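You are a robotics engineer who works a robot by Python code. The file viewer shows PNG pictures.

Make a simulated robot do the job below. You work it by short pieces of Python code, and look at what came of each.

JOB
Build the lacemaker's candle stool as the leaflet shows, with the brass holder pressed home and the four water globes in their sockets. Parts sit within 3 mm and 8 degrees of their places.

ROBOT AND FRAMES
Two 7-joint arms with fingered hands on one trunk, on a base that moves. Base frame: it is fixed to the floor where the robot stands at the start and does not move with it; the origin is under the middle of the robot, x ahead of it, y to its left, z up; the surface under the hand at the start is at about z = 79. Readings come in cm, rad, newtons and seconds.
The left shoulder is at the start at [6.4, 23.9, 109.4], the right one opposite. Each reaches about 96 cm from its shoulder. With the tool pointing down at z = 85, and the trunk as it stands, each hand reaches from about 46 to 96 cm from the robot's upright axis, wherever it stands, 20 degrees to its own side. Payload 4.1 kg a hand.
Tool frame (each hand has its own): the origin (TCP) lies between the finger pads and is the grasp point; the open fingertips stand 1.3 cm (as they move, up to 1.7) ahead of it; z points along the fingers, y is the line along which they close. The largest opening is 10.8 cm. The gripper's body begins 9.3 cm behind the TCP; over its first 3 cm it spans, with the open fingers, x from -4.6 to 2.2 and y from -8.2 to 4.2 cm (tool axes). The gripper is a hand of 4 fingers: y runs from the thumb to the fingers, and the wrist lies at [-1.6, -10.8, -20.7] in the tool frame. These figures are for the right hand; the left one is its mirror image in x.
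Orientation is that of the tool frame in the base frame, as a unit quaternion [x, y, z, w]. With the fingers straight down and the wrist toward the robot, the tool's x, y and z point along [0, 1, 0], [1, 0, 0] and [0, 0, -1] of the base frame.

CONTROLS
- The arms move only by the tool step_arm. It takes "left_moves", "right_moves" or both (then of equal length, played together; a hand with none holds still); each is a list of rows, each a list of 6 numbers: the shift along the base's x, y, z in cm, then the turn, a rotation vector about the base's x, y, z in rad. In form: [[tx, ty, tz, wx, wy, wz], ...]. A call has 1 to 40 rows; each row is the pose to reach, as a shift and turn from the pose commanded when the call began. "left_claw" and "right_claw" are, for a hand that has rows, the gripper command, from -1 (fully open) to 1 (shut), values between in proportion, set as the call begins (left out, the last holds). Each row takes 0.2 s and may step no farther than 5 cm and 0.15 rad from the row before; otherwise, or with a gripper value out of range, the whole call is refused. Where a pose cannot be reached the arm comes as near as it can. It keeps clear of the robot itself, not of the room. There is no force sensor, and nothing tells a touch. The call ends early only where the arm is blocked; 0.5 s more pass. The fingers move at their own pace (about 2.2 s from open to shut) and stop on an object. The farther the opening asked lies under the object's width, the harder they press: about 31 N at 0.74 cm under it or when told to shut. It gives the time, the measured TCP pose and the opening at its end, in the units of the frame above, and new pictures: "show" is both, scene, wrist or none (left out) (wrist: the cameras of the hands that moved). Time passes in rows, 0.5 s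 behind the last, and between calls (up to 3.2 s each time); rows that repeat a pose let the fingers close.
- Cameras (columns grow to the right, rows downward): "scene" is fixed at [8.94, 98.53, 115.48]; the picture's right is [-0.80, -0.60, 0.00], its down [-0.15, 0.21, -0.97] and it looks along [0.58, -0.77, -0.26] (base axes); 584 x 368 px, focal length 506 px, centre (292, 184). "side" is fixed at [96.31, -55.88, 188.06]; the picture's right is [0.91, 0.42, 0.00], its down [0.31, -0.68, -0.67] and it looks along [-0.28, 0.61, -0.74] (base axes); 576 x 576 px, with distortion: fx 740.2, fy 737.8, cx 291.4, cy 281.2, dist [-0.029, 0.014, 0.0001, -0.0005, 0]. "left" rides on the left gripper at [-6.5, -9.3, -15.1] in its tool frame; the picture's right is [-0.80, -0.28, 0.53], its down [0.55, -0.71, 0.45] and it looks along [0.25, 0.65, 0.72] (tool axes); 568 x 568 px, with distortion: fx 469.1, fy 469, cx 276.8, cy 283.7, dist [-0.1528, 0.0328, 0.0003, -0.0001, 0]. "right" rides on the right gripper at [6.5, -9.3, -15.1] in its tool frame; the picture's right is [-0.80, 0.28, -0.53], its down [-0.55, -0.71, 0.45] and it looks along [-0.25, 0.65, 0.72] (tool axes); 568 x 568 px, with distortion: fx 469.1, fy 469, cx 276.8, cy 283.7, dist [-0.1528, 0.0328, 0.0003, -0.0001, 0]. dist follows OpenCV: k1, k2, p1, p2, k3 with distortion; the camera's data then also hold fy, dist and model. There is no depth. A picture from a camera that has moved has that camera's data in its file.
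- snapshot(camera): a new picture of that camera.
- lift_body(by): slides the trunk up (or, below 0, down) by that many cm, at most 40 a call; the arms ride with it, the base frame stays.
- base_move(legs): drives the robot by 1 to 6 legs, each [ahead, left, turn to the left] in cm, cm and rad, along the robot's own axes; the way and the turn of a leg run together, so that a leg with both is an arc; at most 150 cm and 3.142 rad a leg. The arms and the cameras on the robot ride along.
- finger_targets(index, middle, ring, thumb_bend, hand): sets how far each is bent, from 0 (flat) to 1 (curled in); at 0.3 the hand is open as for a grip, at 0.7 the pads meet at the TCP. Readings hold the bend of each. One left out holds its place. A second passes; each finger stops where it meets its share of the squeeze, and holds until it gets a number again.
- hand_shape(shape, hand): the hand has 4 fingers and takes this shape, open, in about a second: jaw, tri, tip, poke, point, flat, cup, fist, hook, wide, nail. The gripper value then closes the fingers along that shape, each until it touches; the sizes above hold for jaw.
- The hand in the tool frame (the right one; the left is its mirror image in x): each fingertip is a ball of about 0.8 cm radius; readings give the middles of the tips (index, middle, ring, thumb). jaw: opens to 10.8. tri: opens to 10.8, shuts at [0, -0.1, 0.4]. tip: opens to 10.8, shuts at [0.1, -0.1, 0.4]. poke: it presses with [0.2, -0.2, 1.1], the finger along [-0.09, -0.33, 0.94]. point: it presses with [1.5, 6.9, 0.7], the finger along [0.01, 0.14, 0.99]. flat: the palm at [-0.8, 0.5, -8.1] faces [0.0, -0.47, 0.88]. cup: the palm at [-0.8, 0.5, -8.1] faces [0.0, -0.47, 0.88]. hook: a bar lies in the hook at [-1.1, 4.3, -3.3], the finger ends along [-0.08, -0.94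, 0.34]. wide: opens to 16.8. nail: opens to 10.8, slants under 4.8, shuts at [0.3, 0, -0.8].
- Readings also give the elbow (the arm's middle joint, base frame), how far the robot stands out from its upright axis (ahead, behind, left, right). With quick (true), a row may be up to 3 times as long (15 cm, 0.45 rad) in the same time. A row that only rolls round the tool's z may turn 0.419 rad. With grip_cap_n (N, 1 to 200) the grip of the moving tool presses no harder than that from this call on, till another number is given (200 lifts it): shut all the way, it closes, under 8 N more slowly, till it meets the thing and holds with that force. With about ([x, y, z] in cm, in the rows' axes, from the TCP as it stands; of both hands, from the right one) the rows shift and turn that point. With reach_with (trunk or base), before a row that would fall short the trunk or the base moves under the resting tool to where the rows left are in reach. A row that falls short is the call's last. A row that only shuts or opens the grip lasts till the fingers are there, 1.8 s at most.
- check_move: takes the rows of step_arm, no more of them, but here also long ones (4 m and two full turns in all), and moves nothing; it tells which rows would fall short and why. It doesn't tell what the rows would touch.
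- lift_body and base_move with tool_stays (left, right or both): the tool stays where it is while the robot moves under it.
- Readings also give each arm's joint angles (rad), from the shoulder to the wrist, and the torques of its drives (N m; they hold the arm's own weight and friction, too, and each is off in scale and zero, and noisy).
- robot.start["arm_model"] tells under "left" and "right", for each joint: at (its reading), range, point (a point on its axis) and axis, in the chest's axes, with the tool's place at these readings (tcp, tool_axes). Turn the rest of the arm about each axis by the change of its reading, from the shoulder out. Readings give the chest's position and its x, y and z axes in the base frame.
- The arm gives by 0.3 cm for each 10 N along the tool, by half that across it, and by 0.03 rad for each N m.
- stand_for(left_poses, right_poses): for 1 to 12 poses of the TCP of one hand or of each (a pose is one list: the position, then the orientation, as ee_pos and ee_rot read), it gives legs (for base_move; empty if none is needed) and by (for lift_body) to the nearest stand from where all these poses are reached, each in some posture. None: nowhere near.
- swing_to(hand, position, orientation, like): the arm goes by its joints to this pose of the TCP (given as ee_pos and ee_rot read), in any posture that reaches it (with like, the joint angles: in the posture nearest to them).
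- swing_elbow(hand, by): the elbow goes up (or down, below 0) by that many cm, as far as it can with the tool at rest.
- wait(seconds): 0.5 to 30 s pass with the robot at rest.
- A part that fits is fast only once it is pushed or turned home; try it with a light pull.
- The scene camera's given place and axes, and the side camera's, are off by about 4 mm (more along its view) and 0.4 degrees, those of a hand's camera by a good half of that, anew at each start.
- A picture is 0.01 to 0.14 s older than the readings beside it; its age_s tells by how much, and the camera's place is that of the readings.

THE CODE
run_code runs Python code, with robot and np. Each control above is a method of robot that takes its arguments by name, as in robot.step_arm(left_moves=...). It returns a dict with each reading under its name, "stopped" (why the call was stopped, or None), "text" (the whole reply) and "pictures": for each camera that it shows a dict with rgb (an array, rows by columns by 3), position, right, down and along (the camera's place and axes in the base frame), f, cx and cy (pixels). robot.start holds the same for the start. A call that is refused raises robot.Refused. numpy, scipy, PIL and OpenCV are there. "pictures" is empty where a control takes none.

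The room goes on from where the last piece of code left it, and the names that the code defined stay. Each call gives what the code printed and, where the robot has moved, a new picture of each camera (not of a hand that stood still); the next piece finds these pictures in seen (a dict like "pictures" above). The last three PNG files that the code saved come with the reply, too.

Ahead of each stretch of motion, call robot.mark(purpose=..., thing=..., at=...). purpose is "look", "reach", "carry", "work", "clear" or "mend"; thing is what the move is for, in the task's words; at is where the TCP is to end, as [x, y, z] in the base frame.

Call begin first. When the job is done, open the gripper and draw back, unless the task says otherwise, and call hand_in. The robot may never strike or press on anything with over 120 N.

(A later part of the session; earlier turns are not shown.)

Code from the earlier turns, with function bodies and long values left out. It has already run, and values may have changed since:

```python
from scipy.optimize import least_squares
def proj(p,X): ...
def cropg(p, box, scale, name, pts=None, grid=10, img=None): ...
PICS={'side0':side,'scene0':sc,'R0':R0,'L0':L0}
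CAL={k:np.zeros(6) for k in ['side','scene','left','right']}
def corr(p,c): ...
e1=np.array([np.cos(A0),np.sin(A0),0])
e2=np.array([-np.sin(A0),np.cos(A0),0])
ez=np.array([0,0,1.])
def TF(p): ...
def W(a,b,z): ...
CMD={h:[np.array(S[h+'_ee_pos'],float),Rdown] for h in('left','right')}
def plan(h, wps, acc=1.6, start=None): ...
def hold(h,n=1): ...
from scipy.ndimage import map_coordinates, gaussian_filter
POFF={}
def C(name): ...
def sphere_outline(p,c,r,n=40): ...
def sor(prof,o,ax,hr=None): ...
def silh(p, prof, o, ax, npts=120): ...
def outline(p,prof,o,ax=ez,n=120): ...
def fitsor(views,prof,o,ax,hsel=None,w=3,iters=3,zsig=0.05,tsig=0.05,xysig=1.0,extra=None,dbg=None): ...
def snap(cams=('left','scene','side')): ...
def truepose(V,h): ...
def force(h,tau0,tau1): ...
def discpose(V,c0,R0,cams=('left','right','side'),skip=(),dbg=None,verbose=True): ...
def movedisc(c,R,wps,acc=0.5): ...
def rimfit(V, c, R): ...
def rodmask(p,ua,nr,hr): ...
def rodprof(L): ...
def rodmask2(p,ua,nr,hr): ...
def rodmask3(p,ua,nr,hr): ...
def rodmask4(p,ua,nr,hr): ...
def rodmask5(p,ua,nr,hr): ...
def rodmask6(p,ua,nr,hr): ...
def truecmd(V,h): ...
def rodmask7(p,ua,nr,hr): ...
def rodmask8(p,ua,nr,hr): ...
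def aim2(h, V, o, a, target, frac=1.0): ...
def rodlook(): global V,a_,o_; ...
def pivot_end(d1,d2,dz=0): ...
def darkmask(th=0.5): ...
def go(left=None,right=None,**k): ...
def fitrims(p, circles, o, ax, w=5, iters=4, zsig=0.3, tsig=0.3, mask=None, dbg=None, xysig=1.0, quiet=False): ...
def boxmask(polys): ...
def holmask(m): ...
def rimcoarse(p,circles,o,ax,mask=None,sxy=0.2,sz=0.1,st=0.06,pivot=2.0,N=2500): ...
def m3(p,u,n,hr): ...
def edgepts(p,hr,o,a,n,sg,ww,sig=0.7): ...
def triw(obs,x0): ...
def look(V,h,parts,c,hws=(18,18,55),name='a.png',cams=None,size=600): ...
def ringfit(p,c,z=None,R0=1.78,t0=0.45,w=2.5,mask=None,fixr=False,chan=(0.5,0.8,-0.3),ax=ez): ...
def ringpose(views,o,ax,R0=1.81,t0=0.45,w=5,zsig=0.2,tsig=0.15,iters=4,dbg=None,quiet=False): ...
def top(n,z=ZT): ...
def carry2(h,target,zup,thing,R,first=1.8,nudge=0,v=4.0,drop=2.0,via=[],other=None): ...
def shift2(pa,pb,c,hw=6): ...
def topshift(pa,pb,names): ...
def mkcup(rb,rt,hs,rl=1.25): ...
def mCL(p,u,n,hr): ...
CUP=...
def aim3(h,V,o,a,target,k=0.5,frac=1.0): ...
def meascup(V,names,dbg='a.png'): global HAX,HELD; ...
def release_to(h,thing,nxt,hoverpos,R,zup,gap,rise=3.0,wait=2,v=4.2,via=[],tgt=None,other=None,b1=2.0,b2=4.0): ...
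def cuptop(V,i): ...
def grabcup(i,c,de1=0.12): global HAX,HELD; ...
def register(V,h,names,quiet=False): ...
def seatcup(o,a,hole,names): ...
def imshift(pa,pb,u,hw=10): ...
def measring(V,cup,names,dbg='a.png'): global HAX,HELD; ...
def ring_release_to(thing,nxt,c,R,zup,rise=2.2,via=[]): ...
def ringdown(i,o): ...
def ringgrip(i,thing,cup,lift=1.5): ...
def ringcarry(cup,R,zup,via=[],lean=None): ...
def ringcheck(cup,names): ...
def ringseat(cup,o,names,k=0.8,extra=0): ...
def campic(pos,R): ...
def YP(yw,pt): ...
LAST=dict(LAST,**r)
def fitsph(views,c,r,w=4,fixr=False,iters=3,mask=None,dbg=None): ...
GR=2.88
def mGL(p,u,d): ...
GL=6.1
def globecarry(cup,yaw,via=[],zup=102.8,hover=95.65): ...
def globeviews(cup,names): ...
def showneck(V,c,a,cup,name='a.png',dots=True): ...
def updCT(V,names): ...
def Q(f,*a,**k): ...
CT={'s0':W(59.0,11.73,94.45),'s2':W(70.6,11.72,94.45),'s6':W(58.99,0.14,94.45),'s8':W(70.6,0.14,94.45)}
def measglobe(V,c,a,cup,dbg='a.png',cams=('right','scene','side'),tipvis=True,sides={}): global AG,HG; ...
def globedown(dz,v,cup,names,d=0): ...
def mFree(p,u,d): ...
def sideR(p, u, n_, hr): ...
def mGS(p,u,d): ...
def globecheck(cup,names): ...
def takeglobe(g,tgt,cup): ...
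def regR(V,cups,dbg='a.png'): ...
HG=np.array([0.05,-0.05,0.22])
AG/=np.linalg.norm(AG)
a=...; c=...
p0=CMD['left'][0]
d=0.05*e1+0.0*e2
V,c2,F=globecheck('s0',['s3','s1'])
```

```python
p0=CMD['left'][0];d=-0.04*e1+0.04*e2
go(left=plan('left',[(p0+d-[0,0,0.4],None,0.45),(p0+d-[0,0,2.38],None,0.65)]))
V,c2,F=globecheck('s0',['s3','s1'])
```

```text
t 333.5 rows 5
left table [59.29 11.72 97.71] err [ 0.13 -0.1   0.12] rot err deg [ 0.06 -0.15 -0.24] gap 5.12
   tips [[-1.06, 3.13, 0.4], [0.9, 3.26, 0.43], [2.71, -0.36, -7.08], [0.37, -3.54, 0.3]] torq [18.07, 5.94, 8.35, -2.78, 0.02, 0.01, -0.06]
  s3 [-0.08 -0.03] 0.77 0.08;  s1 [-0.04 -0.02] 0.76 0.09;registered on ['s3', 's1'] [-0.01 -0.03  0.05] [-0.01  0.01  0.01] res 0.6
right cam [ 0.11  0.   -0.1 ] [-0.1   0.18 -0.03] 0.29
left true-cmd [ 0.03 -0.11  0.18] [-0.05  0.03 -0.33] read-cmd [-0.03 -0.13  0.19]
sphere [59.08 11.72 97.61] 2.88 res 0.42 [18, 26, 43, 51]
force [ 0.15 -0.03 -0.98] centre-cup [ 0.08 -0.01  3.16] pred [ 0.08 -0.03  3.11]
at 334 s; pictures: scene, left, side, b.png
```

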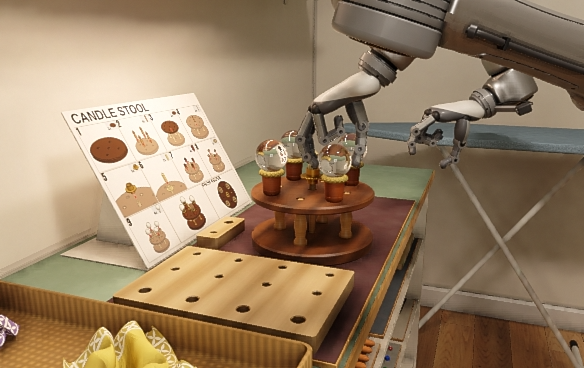

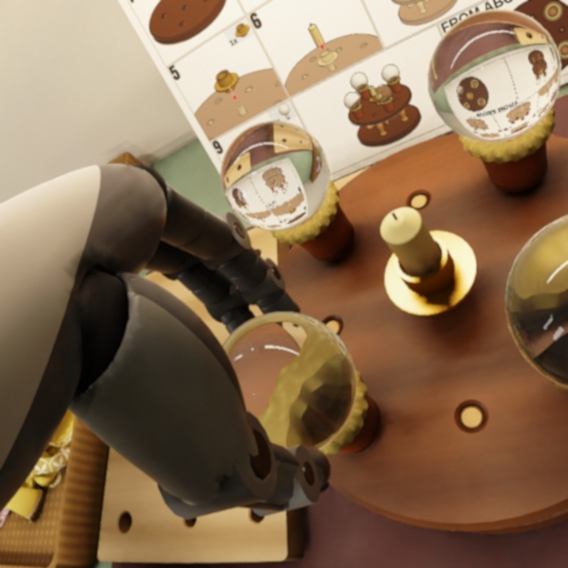

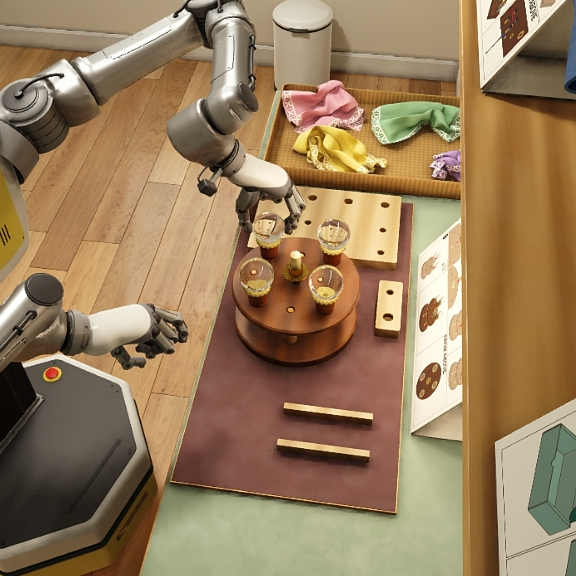

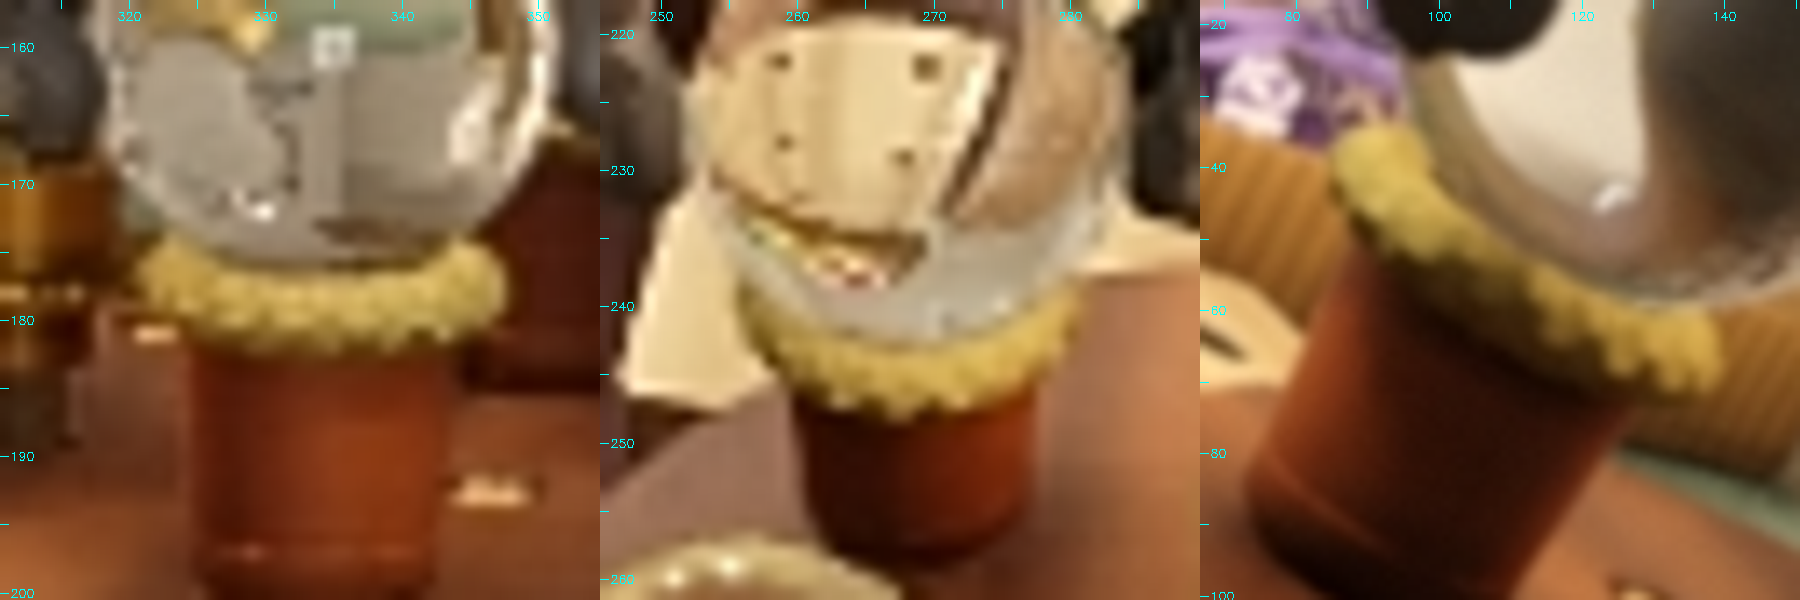

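```python
p0,r0=CMD['left'];end=W(49,25,106)
robot.mark(purpose='clear',thing='water globe',at=[float(x) for x in end])
go(quiet=True,left=hold('left',2)+plan('left',[(p0+[0,0,4.5],r0,1.8)]),lgap=7.0)
p1=CMD['left'][0]
go(left=plan('left',[(p1+[0,0,3.0],r0,3.0,2.0),(end,r0,3.5)]),right=hold('right',1),lgap=10.8,rgap=10.8)
V=snap(['left','right','side','scene']);regR(V,['s0','s6','s8'],dbg=None)
for cup in ['s0','s2','s6','s8']:
    c,_=fitsph([(V['right'],1),(V['scene'],1),(V['side'],1)],CT[cup]+[0,0,3.1],GR,fixr=True,mask=mFree,w=4)
    print(cup,'placed centre-cup',TF(c-CT[cup]))
cropg(V['scene'],(235,115,395,275),6,'a.png',grid=0)
cropg(V['side'],(215,205,385,375),6,'b.png',grid=0)
```

```text
t 338.2 rows 8
left table [ 48.86  24.98 105.75] err [-0.14 -0.02 -0.25] rot err deg [-0.02 -0.07 -0.24] gap 10.57
   tips [[-0.87, 5.55, 0.49], [0.9, 6.22, 0.48], [2.69, -0.77, -5.99], [0.72, -6.08, 0.23]] torq [7.89, 3.53, 6.36, -4.83, 0.15, -0.17, -0.13]
right table [ 46.22 -14.59  93.52] err [-0.28 -0.09  0.02] rot err deg [ 0.    0.02 -0.2 ] gap 10.49
   tips [[0.08, 6.04, 0.34], [-0.98, -0.4, -5.11], [-2.71, -0.61, -6.01], [-0.74, -6.12, 0.14]] torq [19.1, 5.64, 8.02, -1.83, -0.54, -0.31, 0.09]
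right cam [ 0.14 -0.02 -0.14] [-0.07  0.22 -0.02] 0.28
sphere [59.02 11.73 97.44] 2.88 res 0.28 [25, 63, 69]
s0 placed centre-cup [0.02 0.   2.99]
sphere [70.65 11.68 97.45] 2.88 res 0.26 [45, 64, 74]
s2 placed centre-cup [ 0.05 -0.04  3.  ]
sphere [58.96  0.17 97.59] 2.88 res 0.4 [59, 57, 83]
s6 placed centre-cup [-0.03  0.03  3.14]
sphere [70.62  0.16 97.6 ] 2.88 res 0.29 [54, 57, 75]
s8 placed centre-cup [0.02 0.02 3.15]
at 338 s; pictures: scene, right, left, side, a.png, b.png
```

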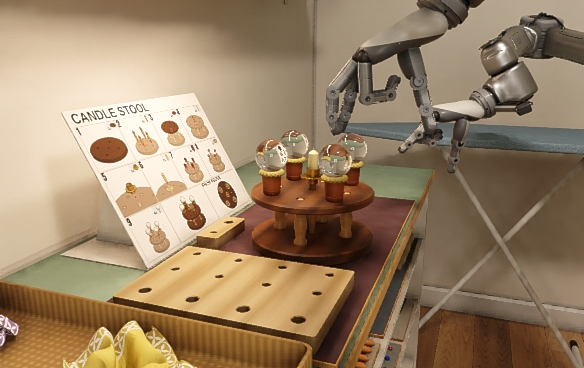

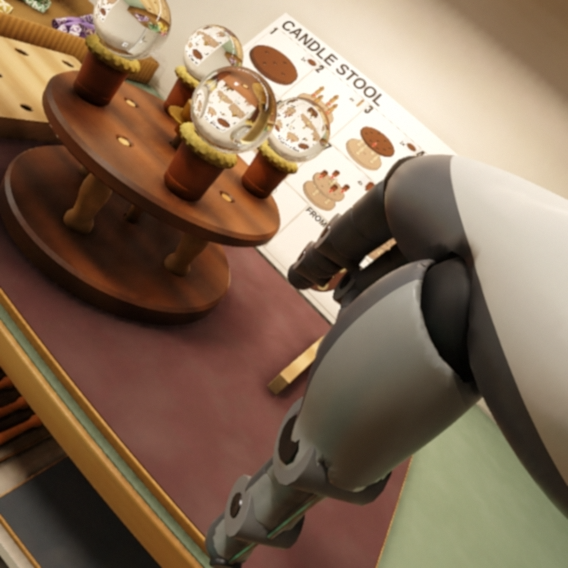

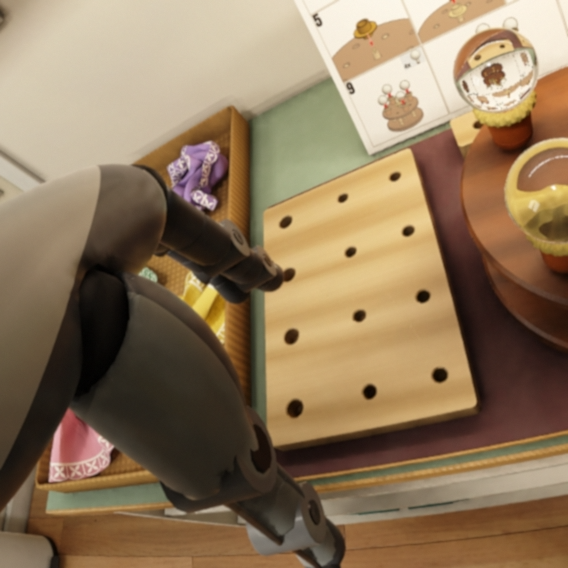

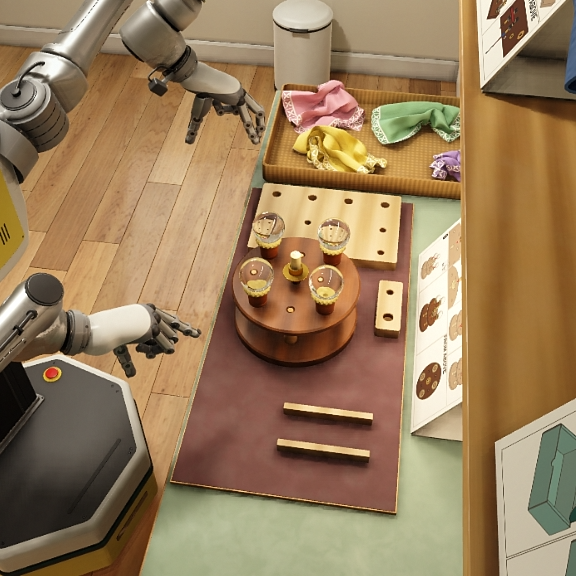

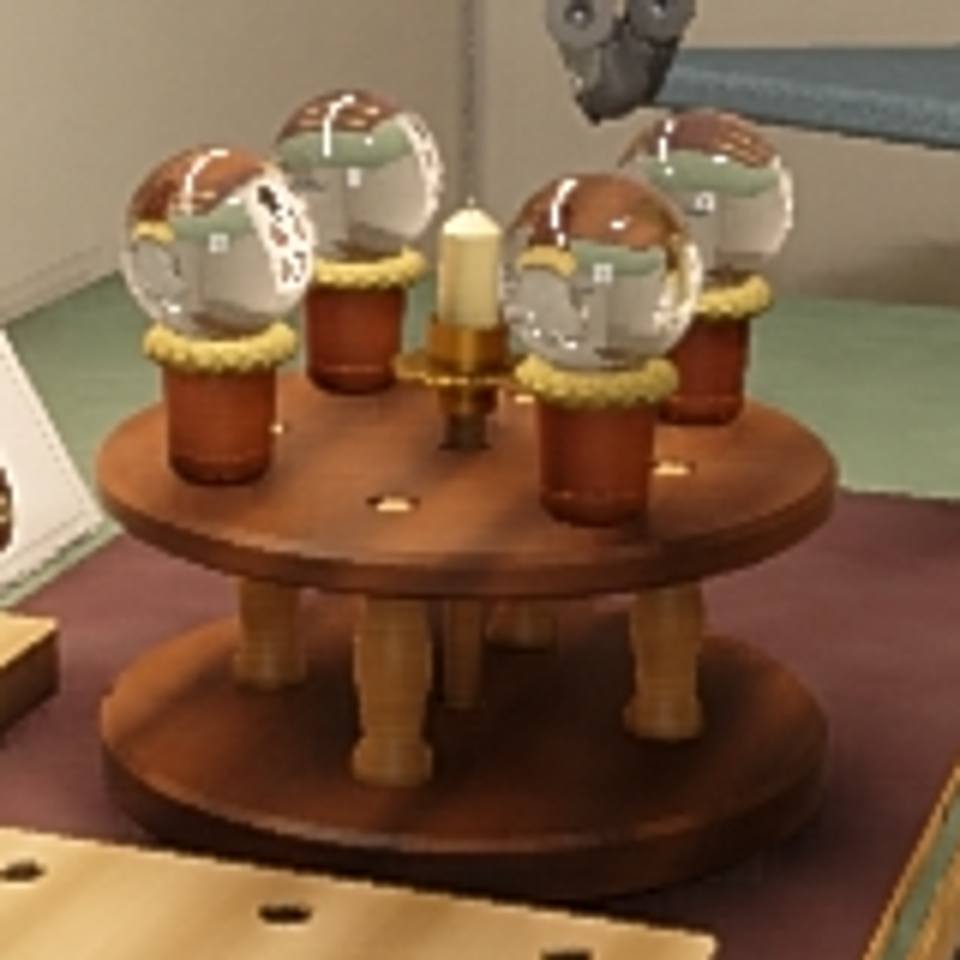

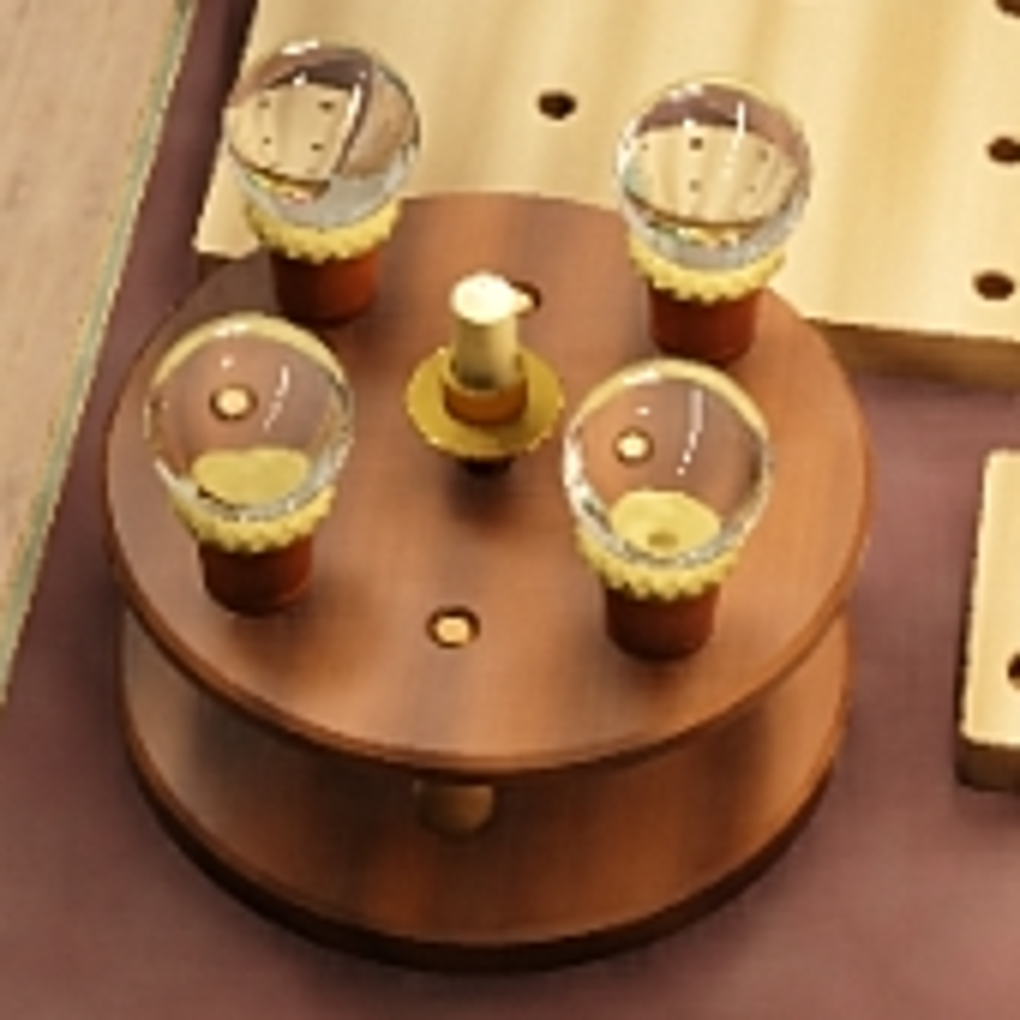

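```python
V=snap(['left','right','side','scene']);regR(V,['s0','s6','s8'],dbg=None)
for n in ['s0','s2','s6','s8']:
    m=lambda p,u,n_,hr:(hr[:,0]>0.6)&(hr[:,0]<2.3)
    o,ax=Q(fitsor,[(V['side'],m,1),(V['scene'],m,1),(V['right'],m,0.01 if n=='s2' else 1)],CUP[3:8],CT[n]-4.05*ez,ez,w=2.5,zsig=0.01,tsig=0.001,xysig=0.3)
    print(n,'socket off its place',TF(o-(CT[n]-4.05*ez))[:2])
p=V['scene']
pts=np.vstack([outline(p,[(-1.2,11.42),(-1.1,11.5),(-0.2,11.5),(0,11.35)],top('s4'),ez,120),outline(p,[(0,0.85),(4.15,0.85)],W(64.72,5.98,93.2),ez,30)]+[proj(p,sphere_outline(p,CT[n]+[0,0,3.13],GR,40)) for n in ['s0','s2','s6','s8']])
cropg(p,(235,115,395,275),7,'a.png',pts,grid=0)
```

```text
right cam [ 0.16 -0.02 -0.13] [-0.06  0.25 -0.02] 0.28
s0 socket off its place [-0.03 -0.  ]
s2 socket off its place [ 0.01 -0.05]
s6 socket off its place [-0.03 -0.02]
s8 socket off its place [ 0.04 -0.01]
at 338 s; pictures: a.png
```

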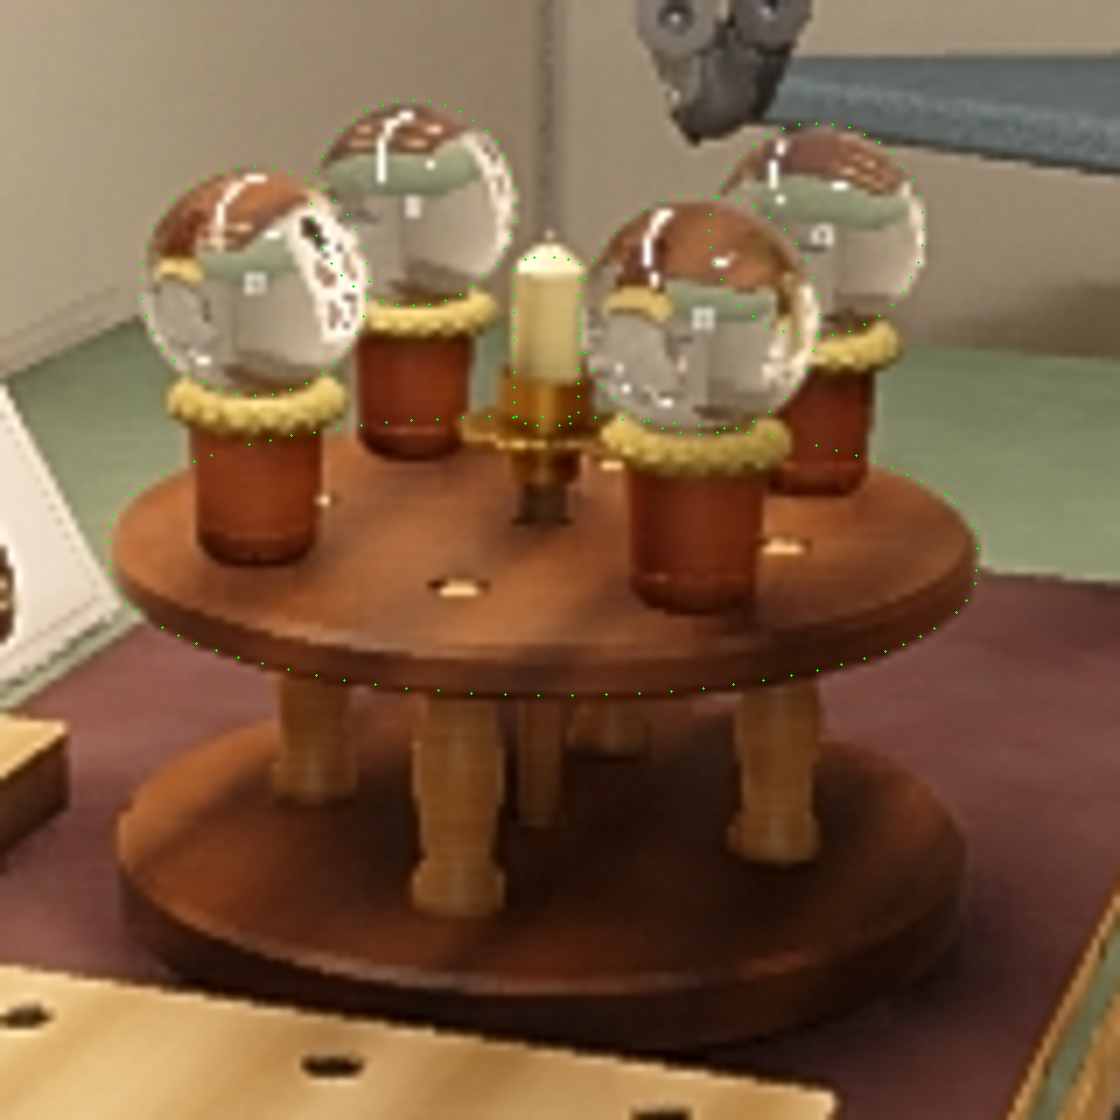

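Request:
hand_in()

```text
Handed in.
```

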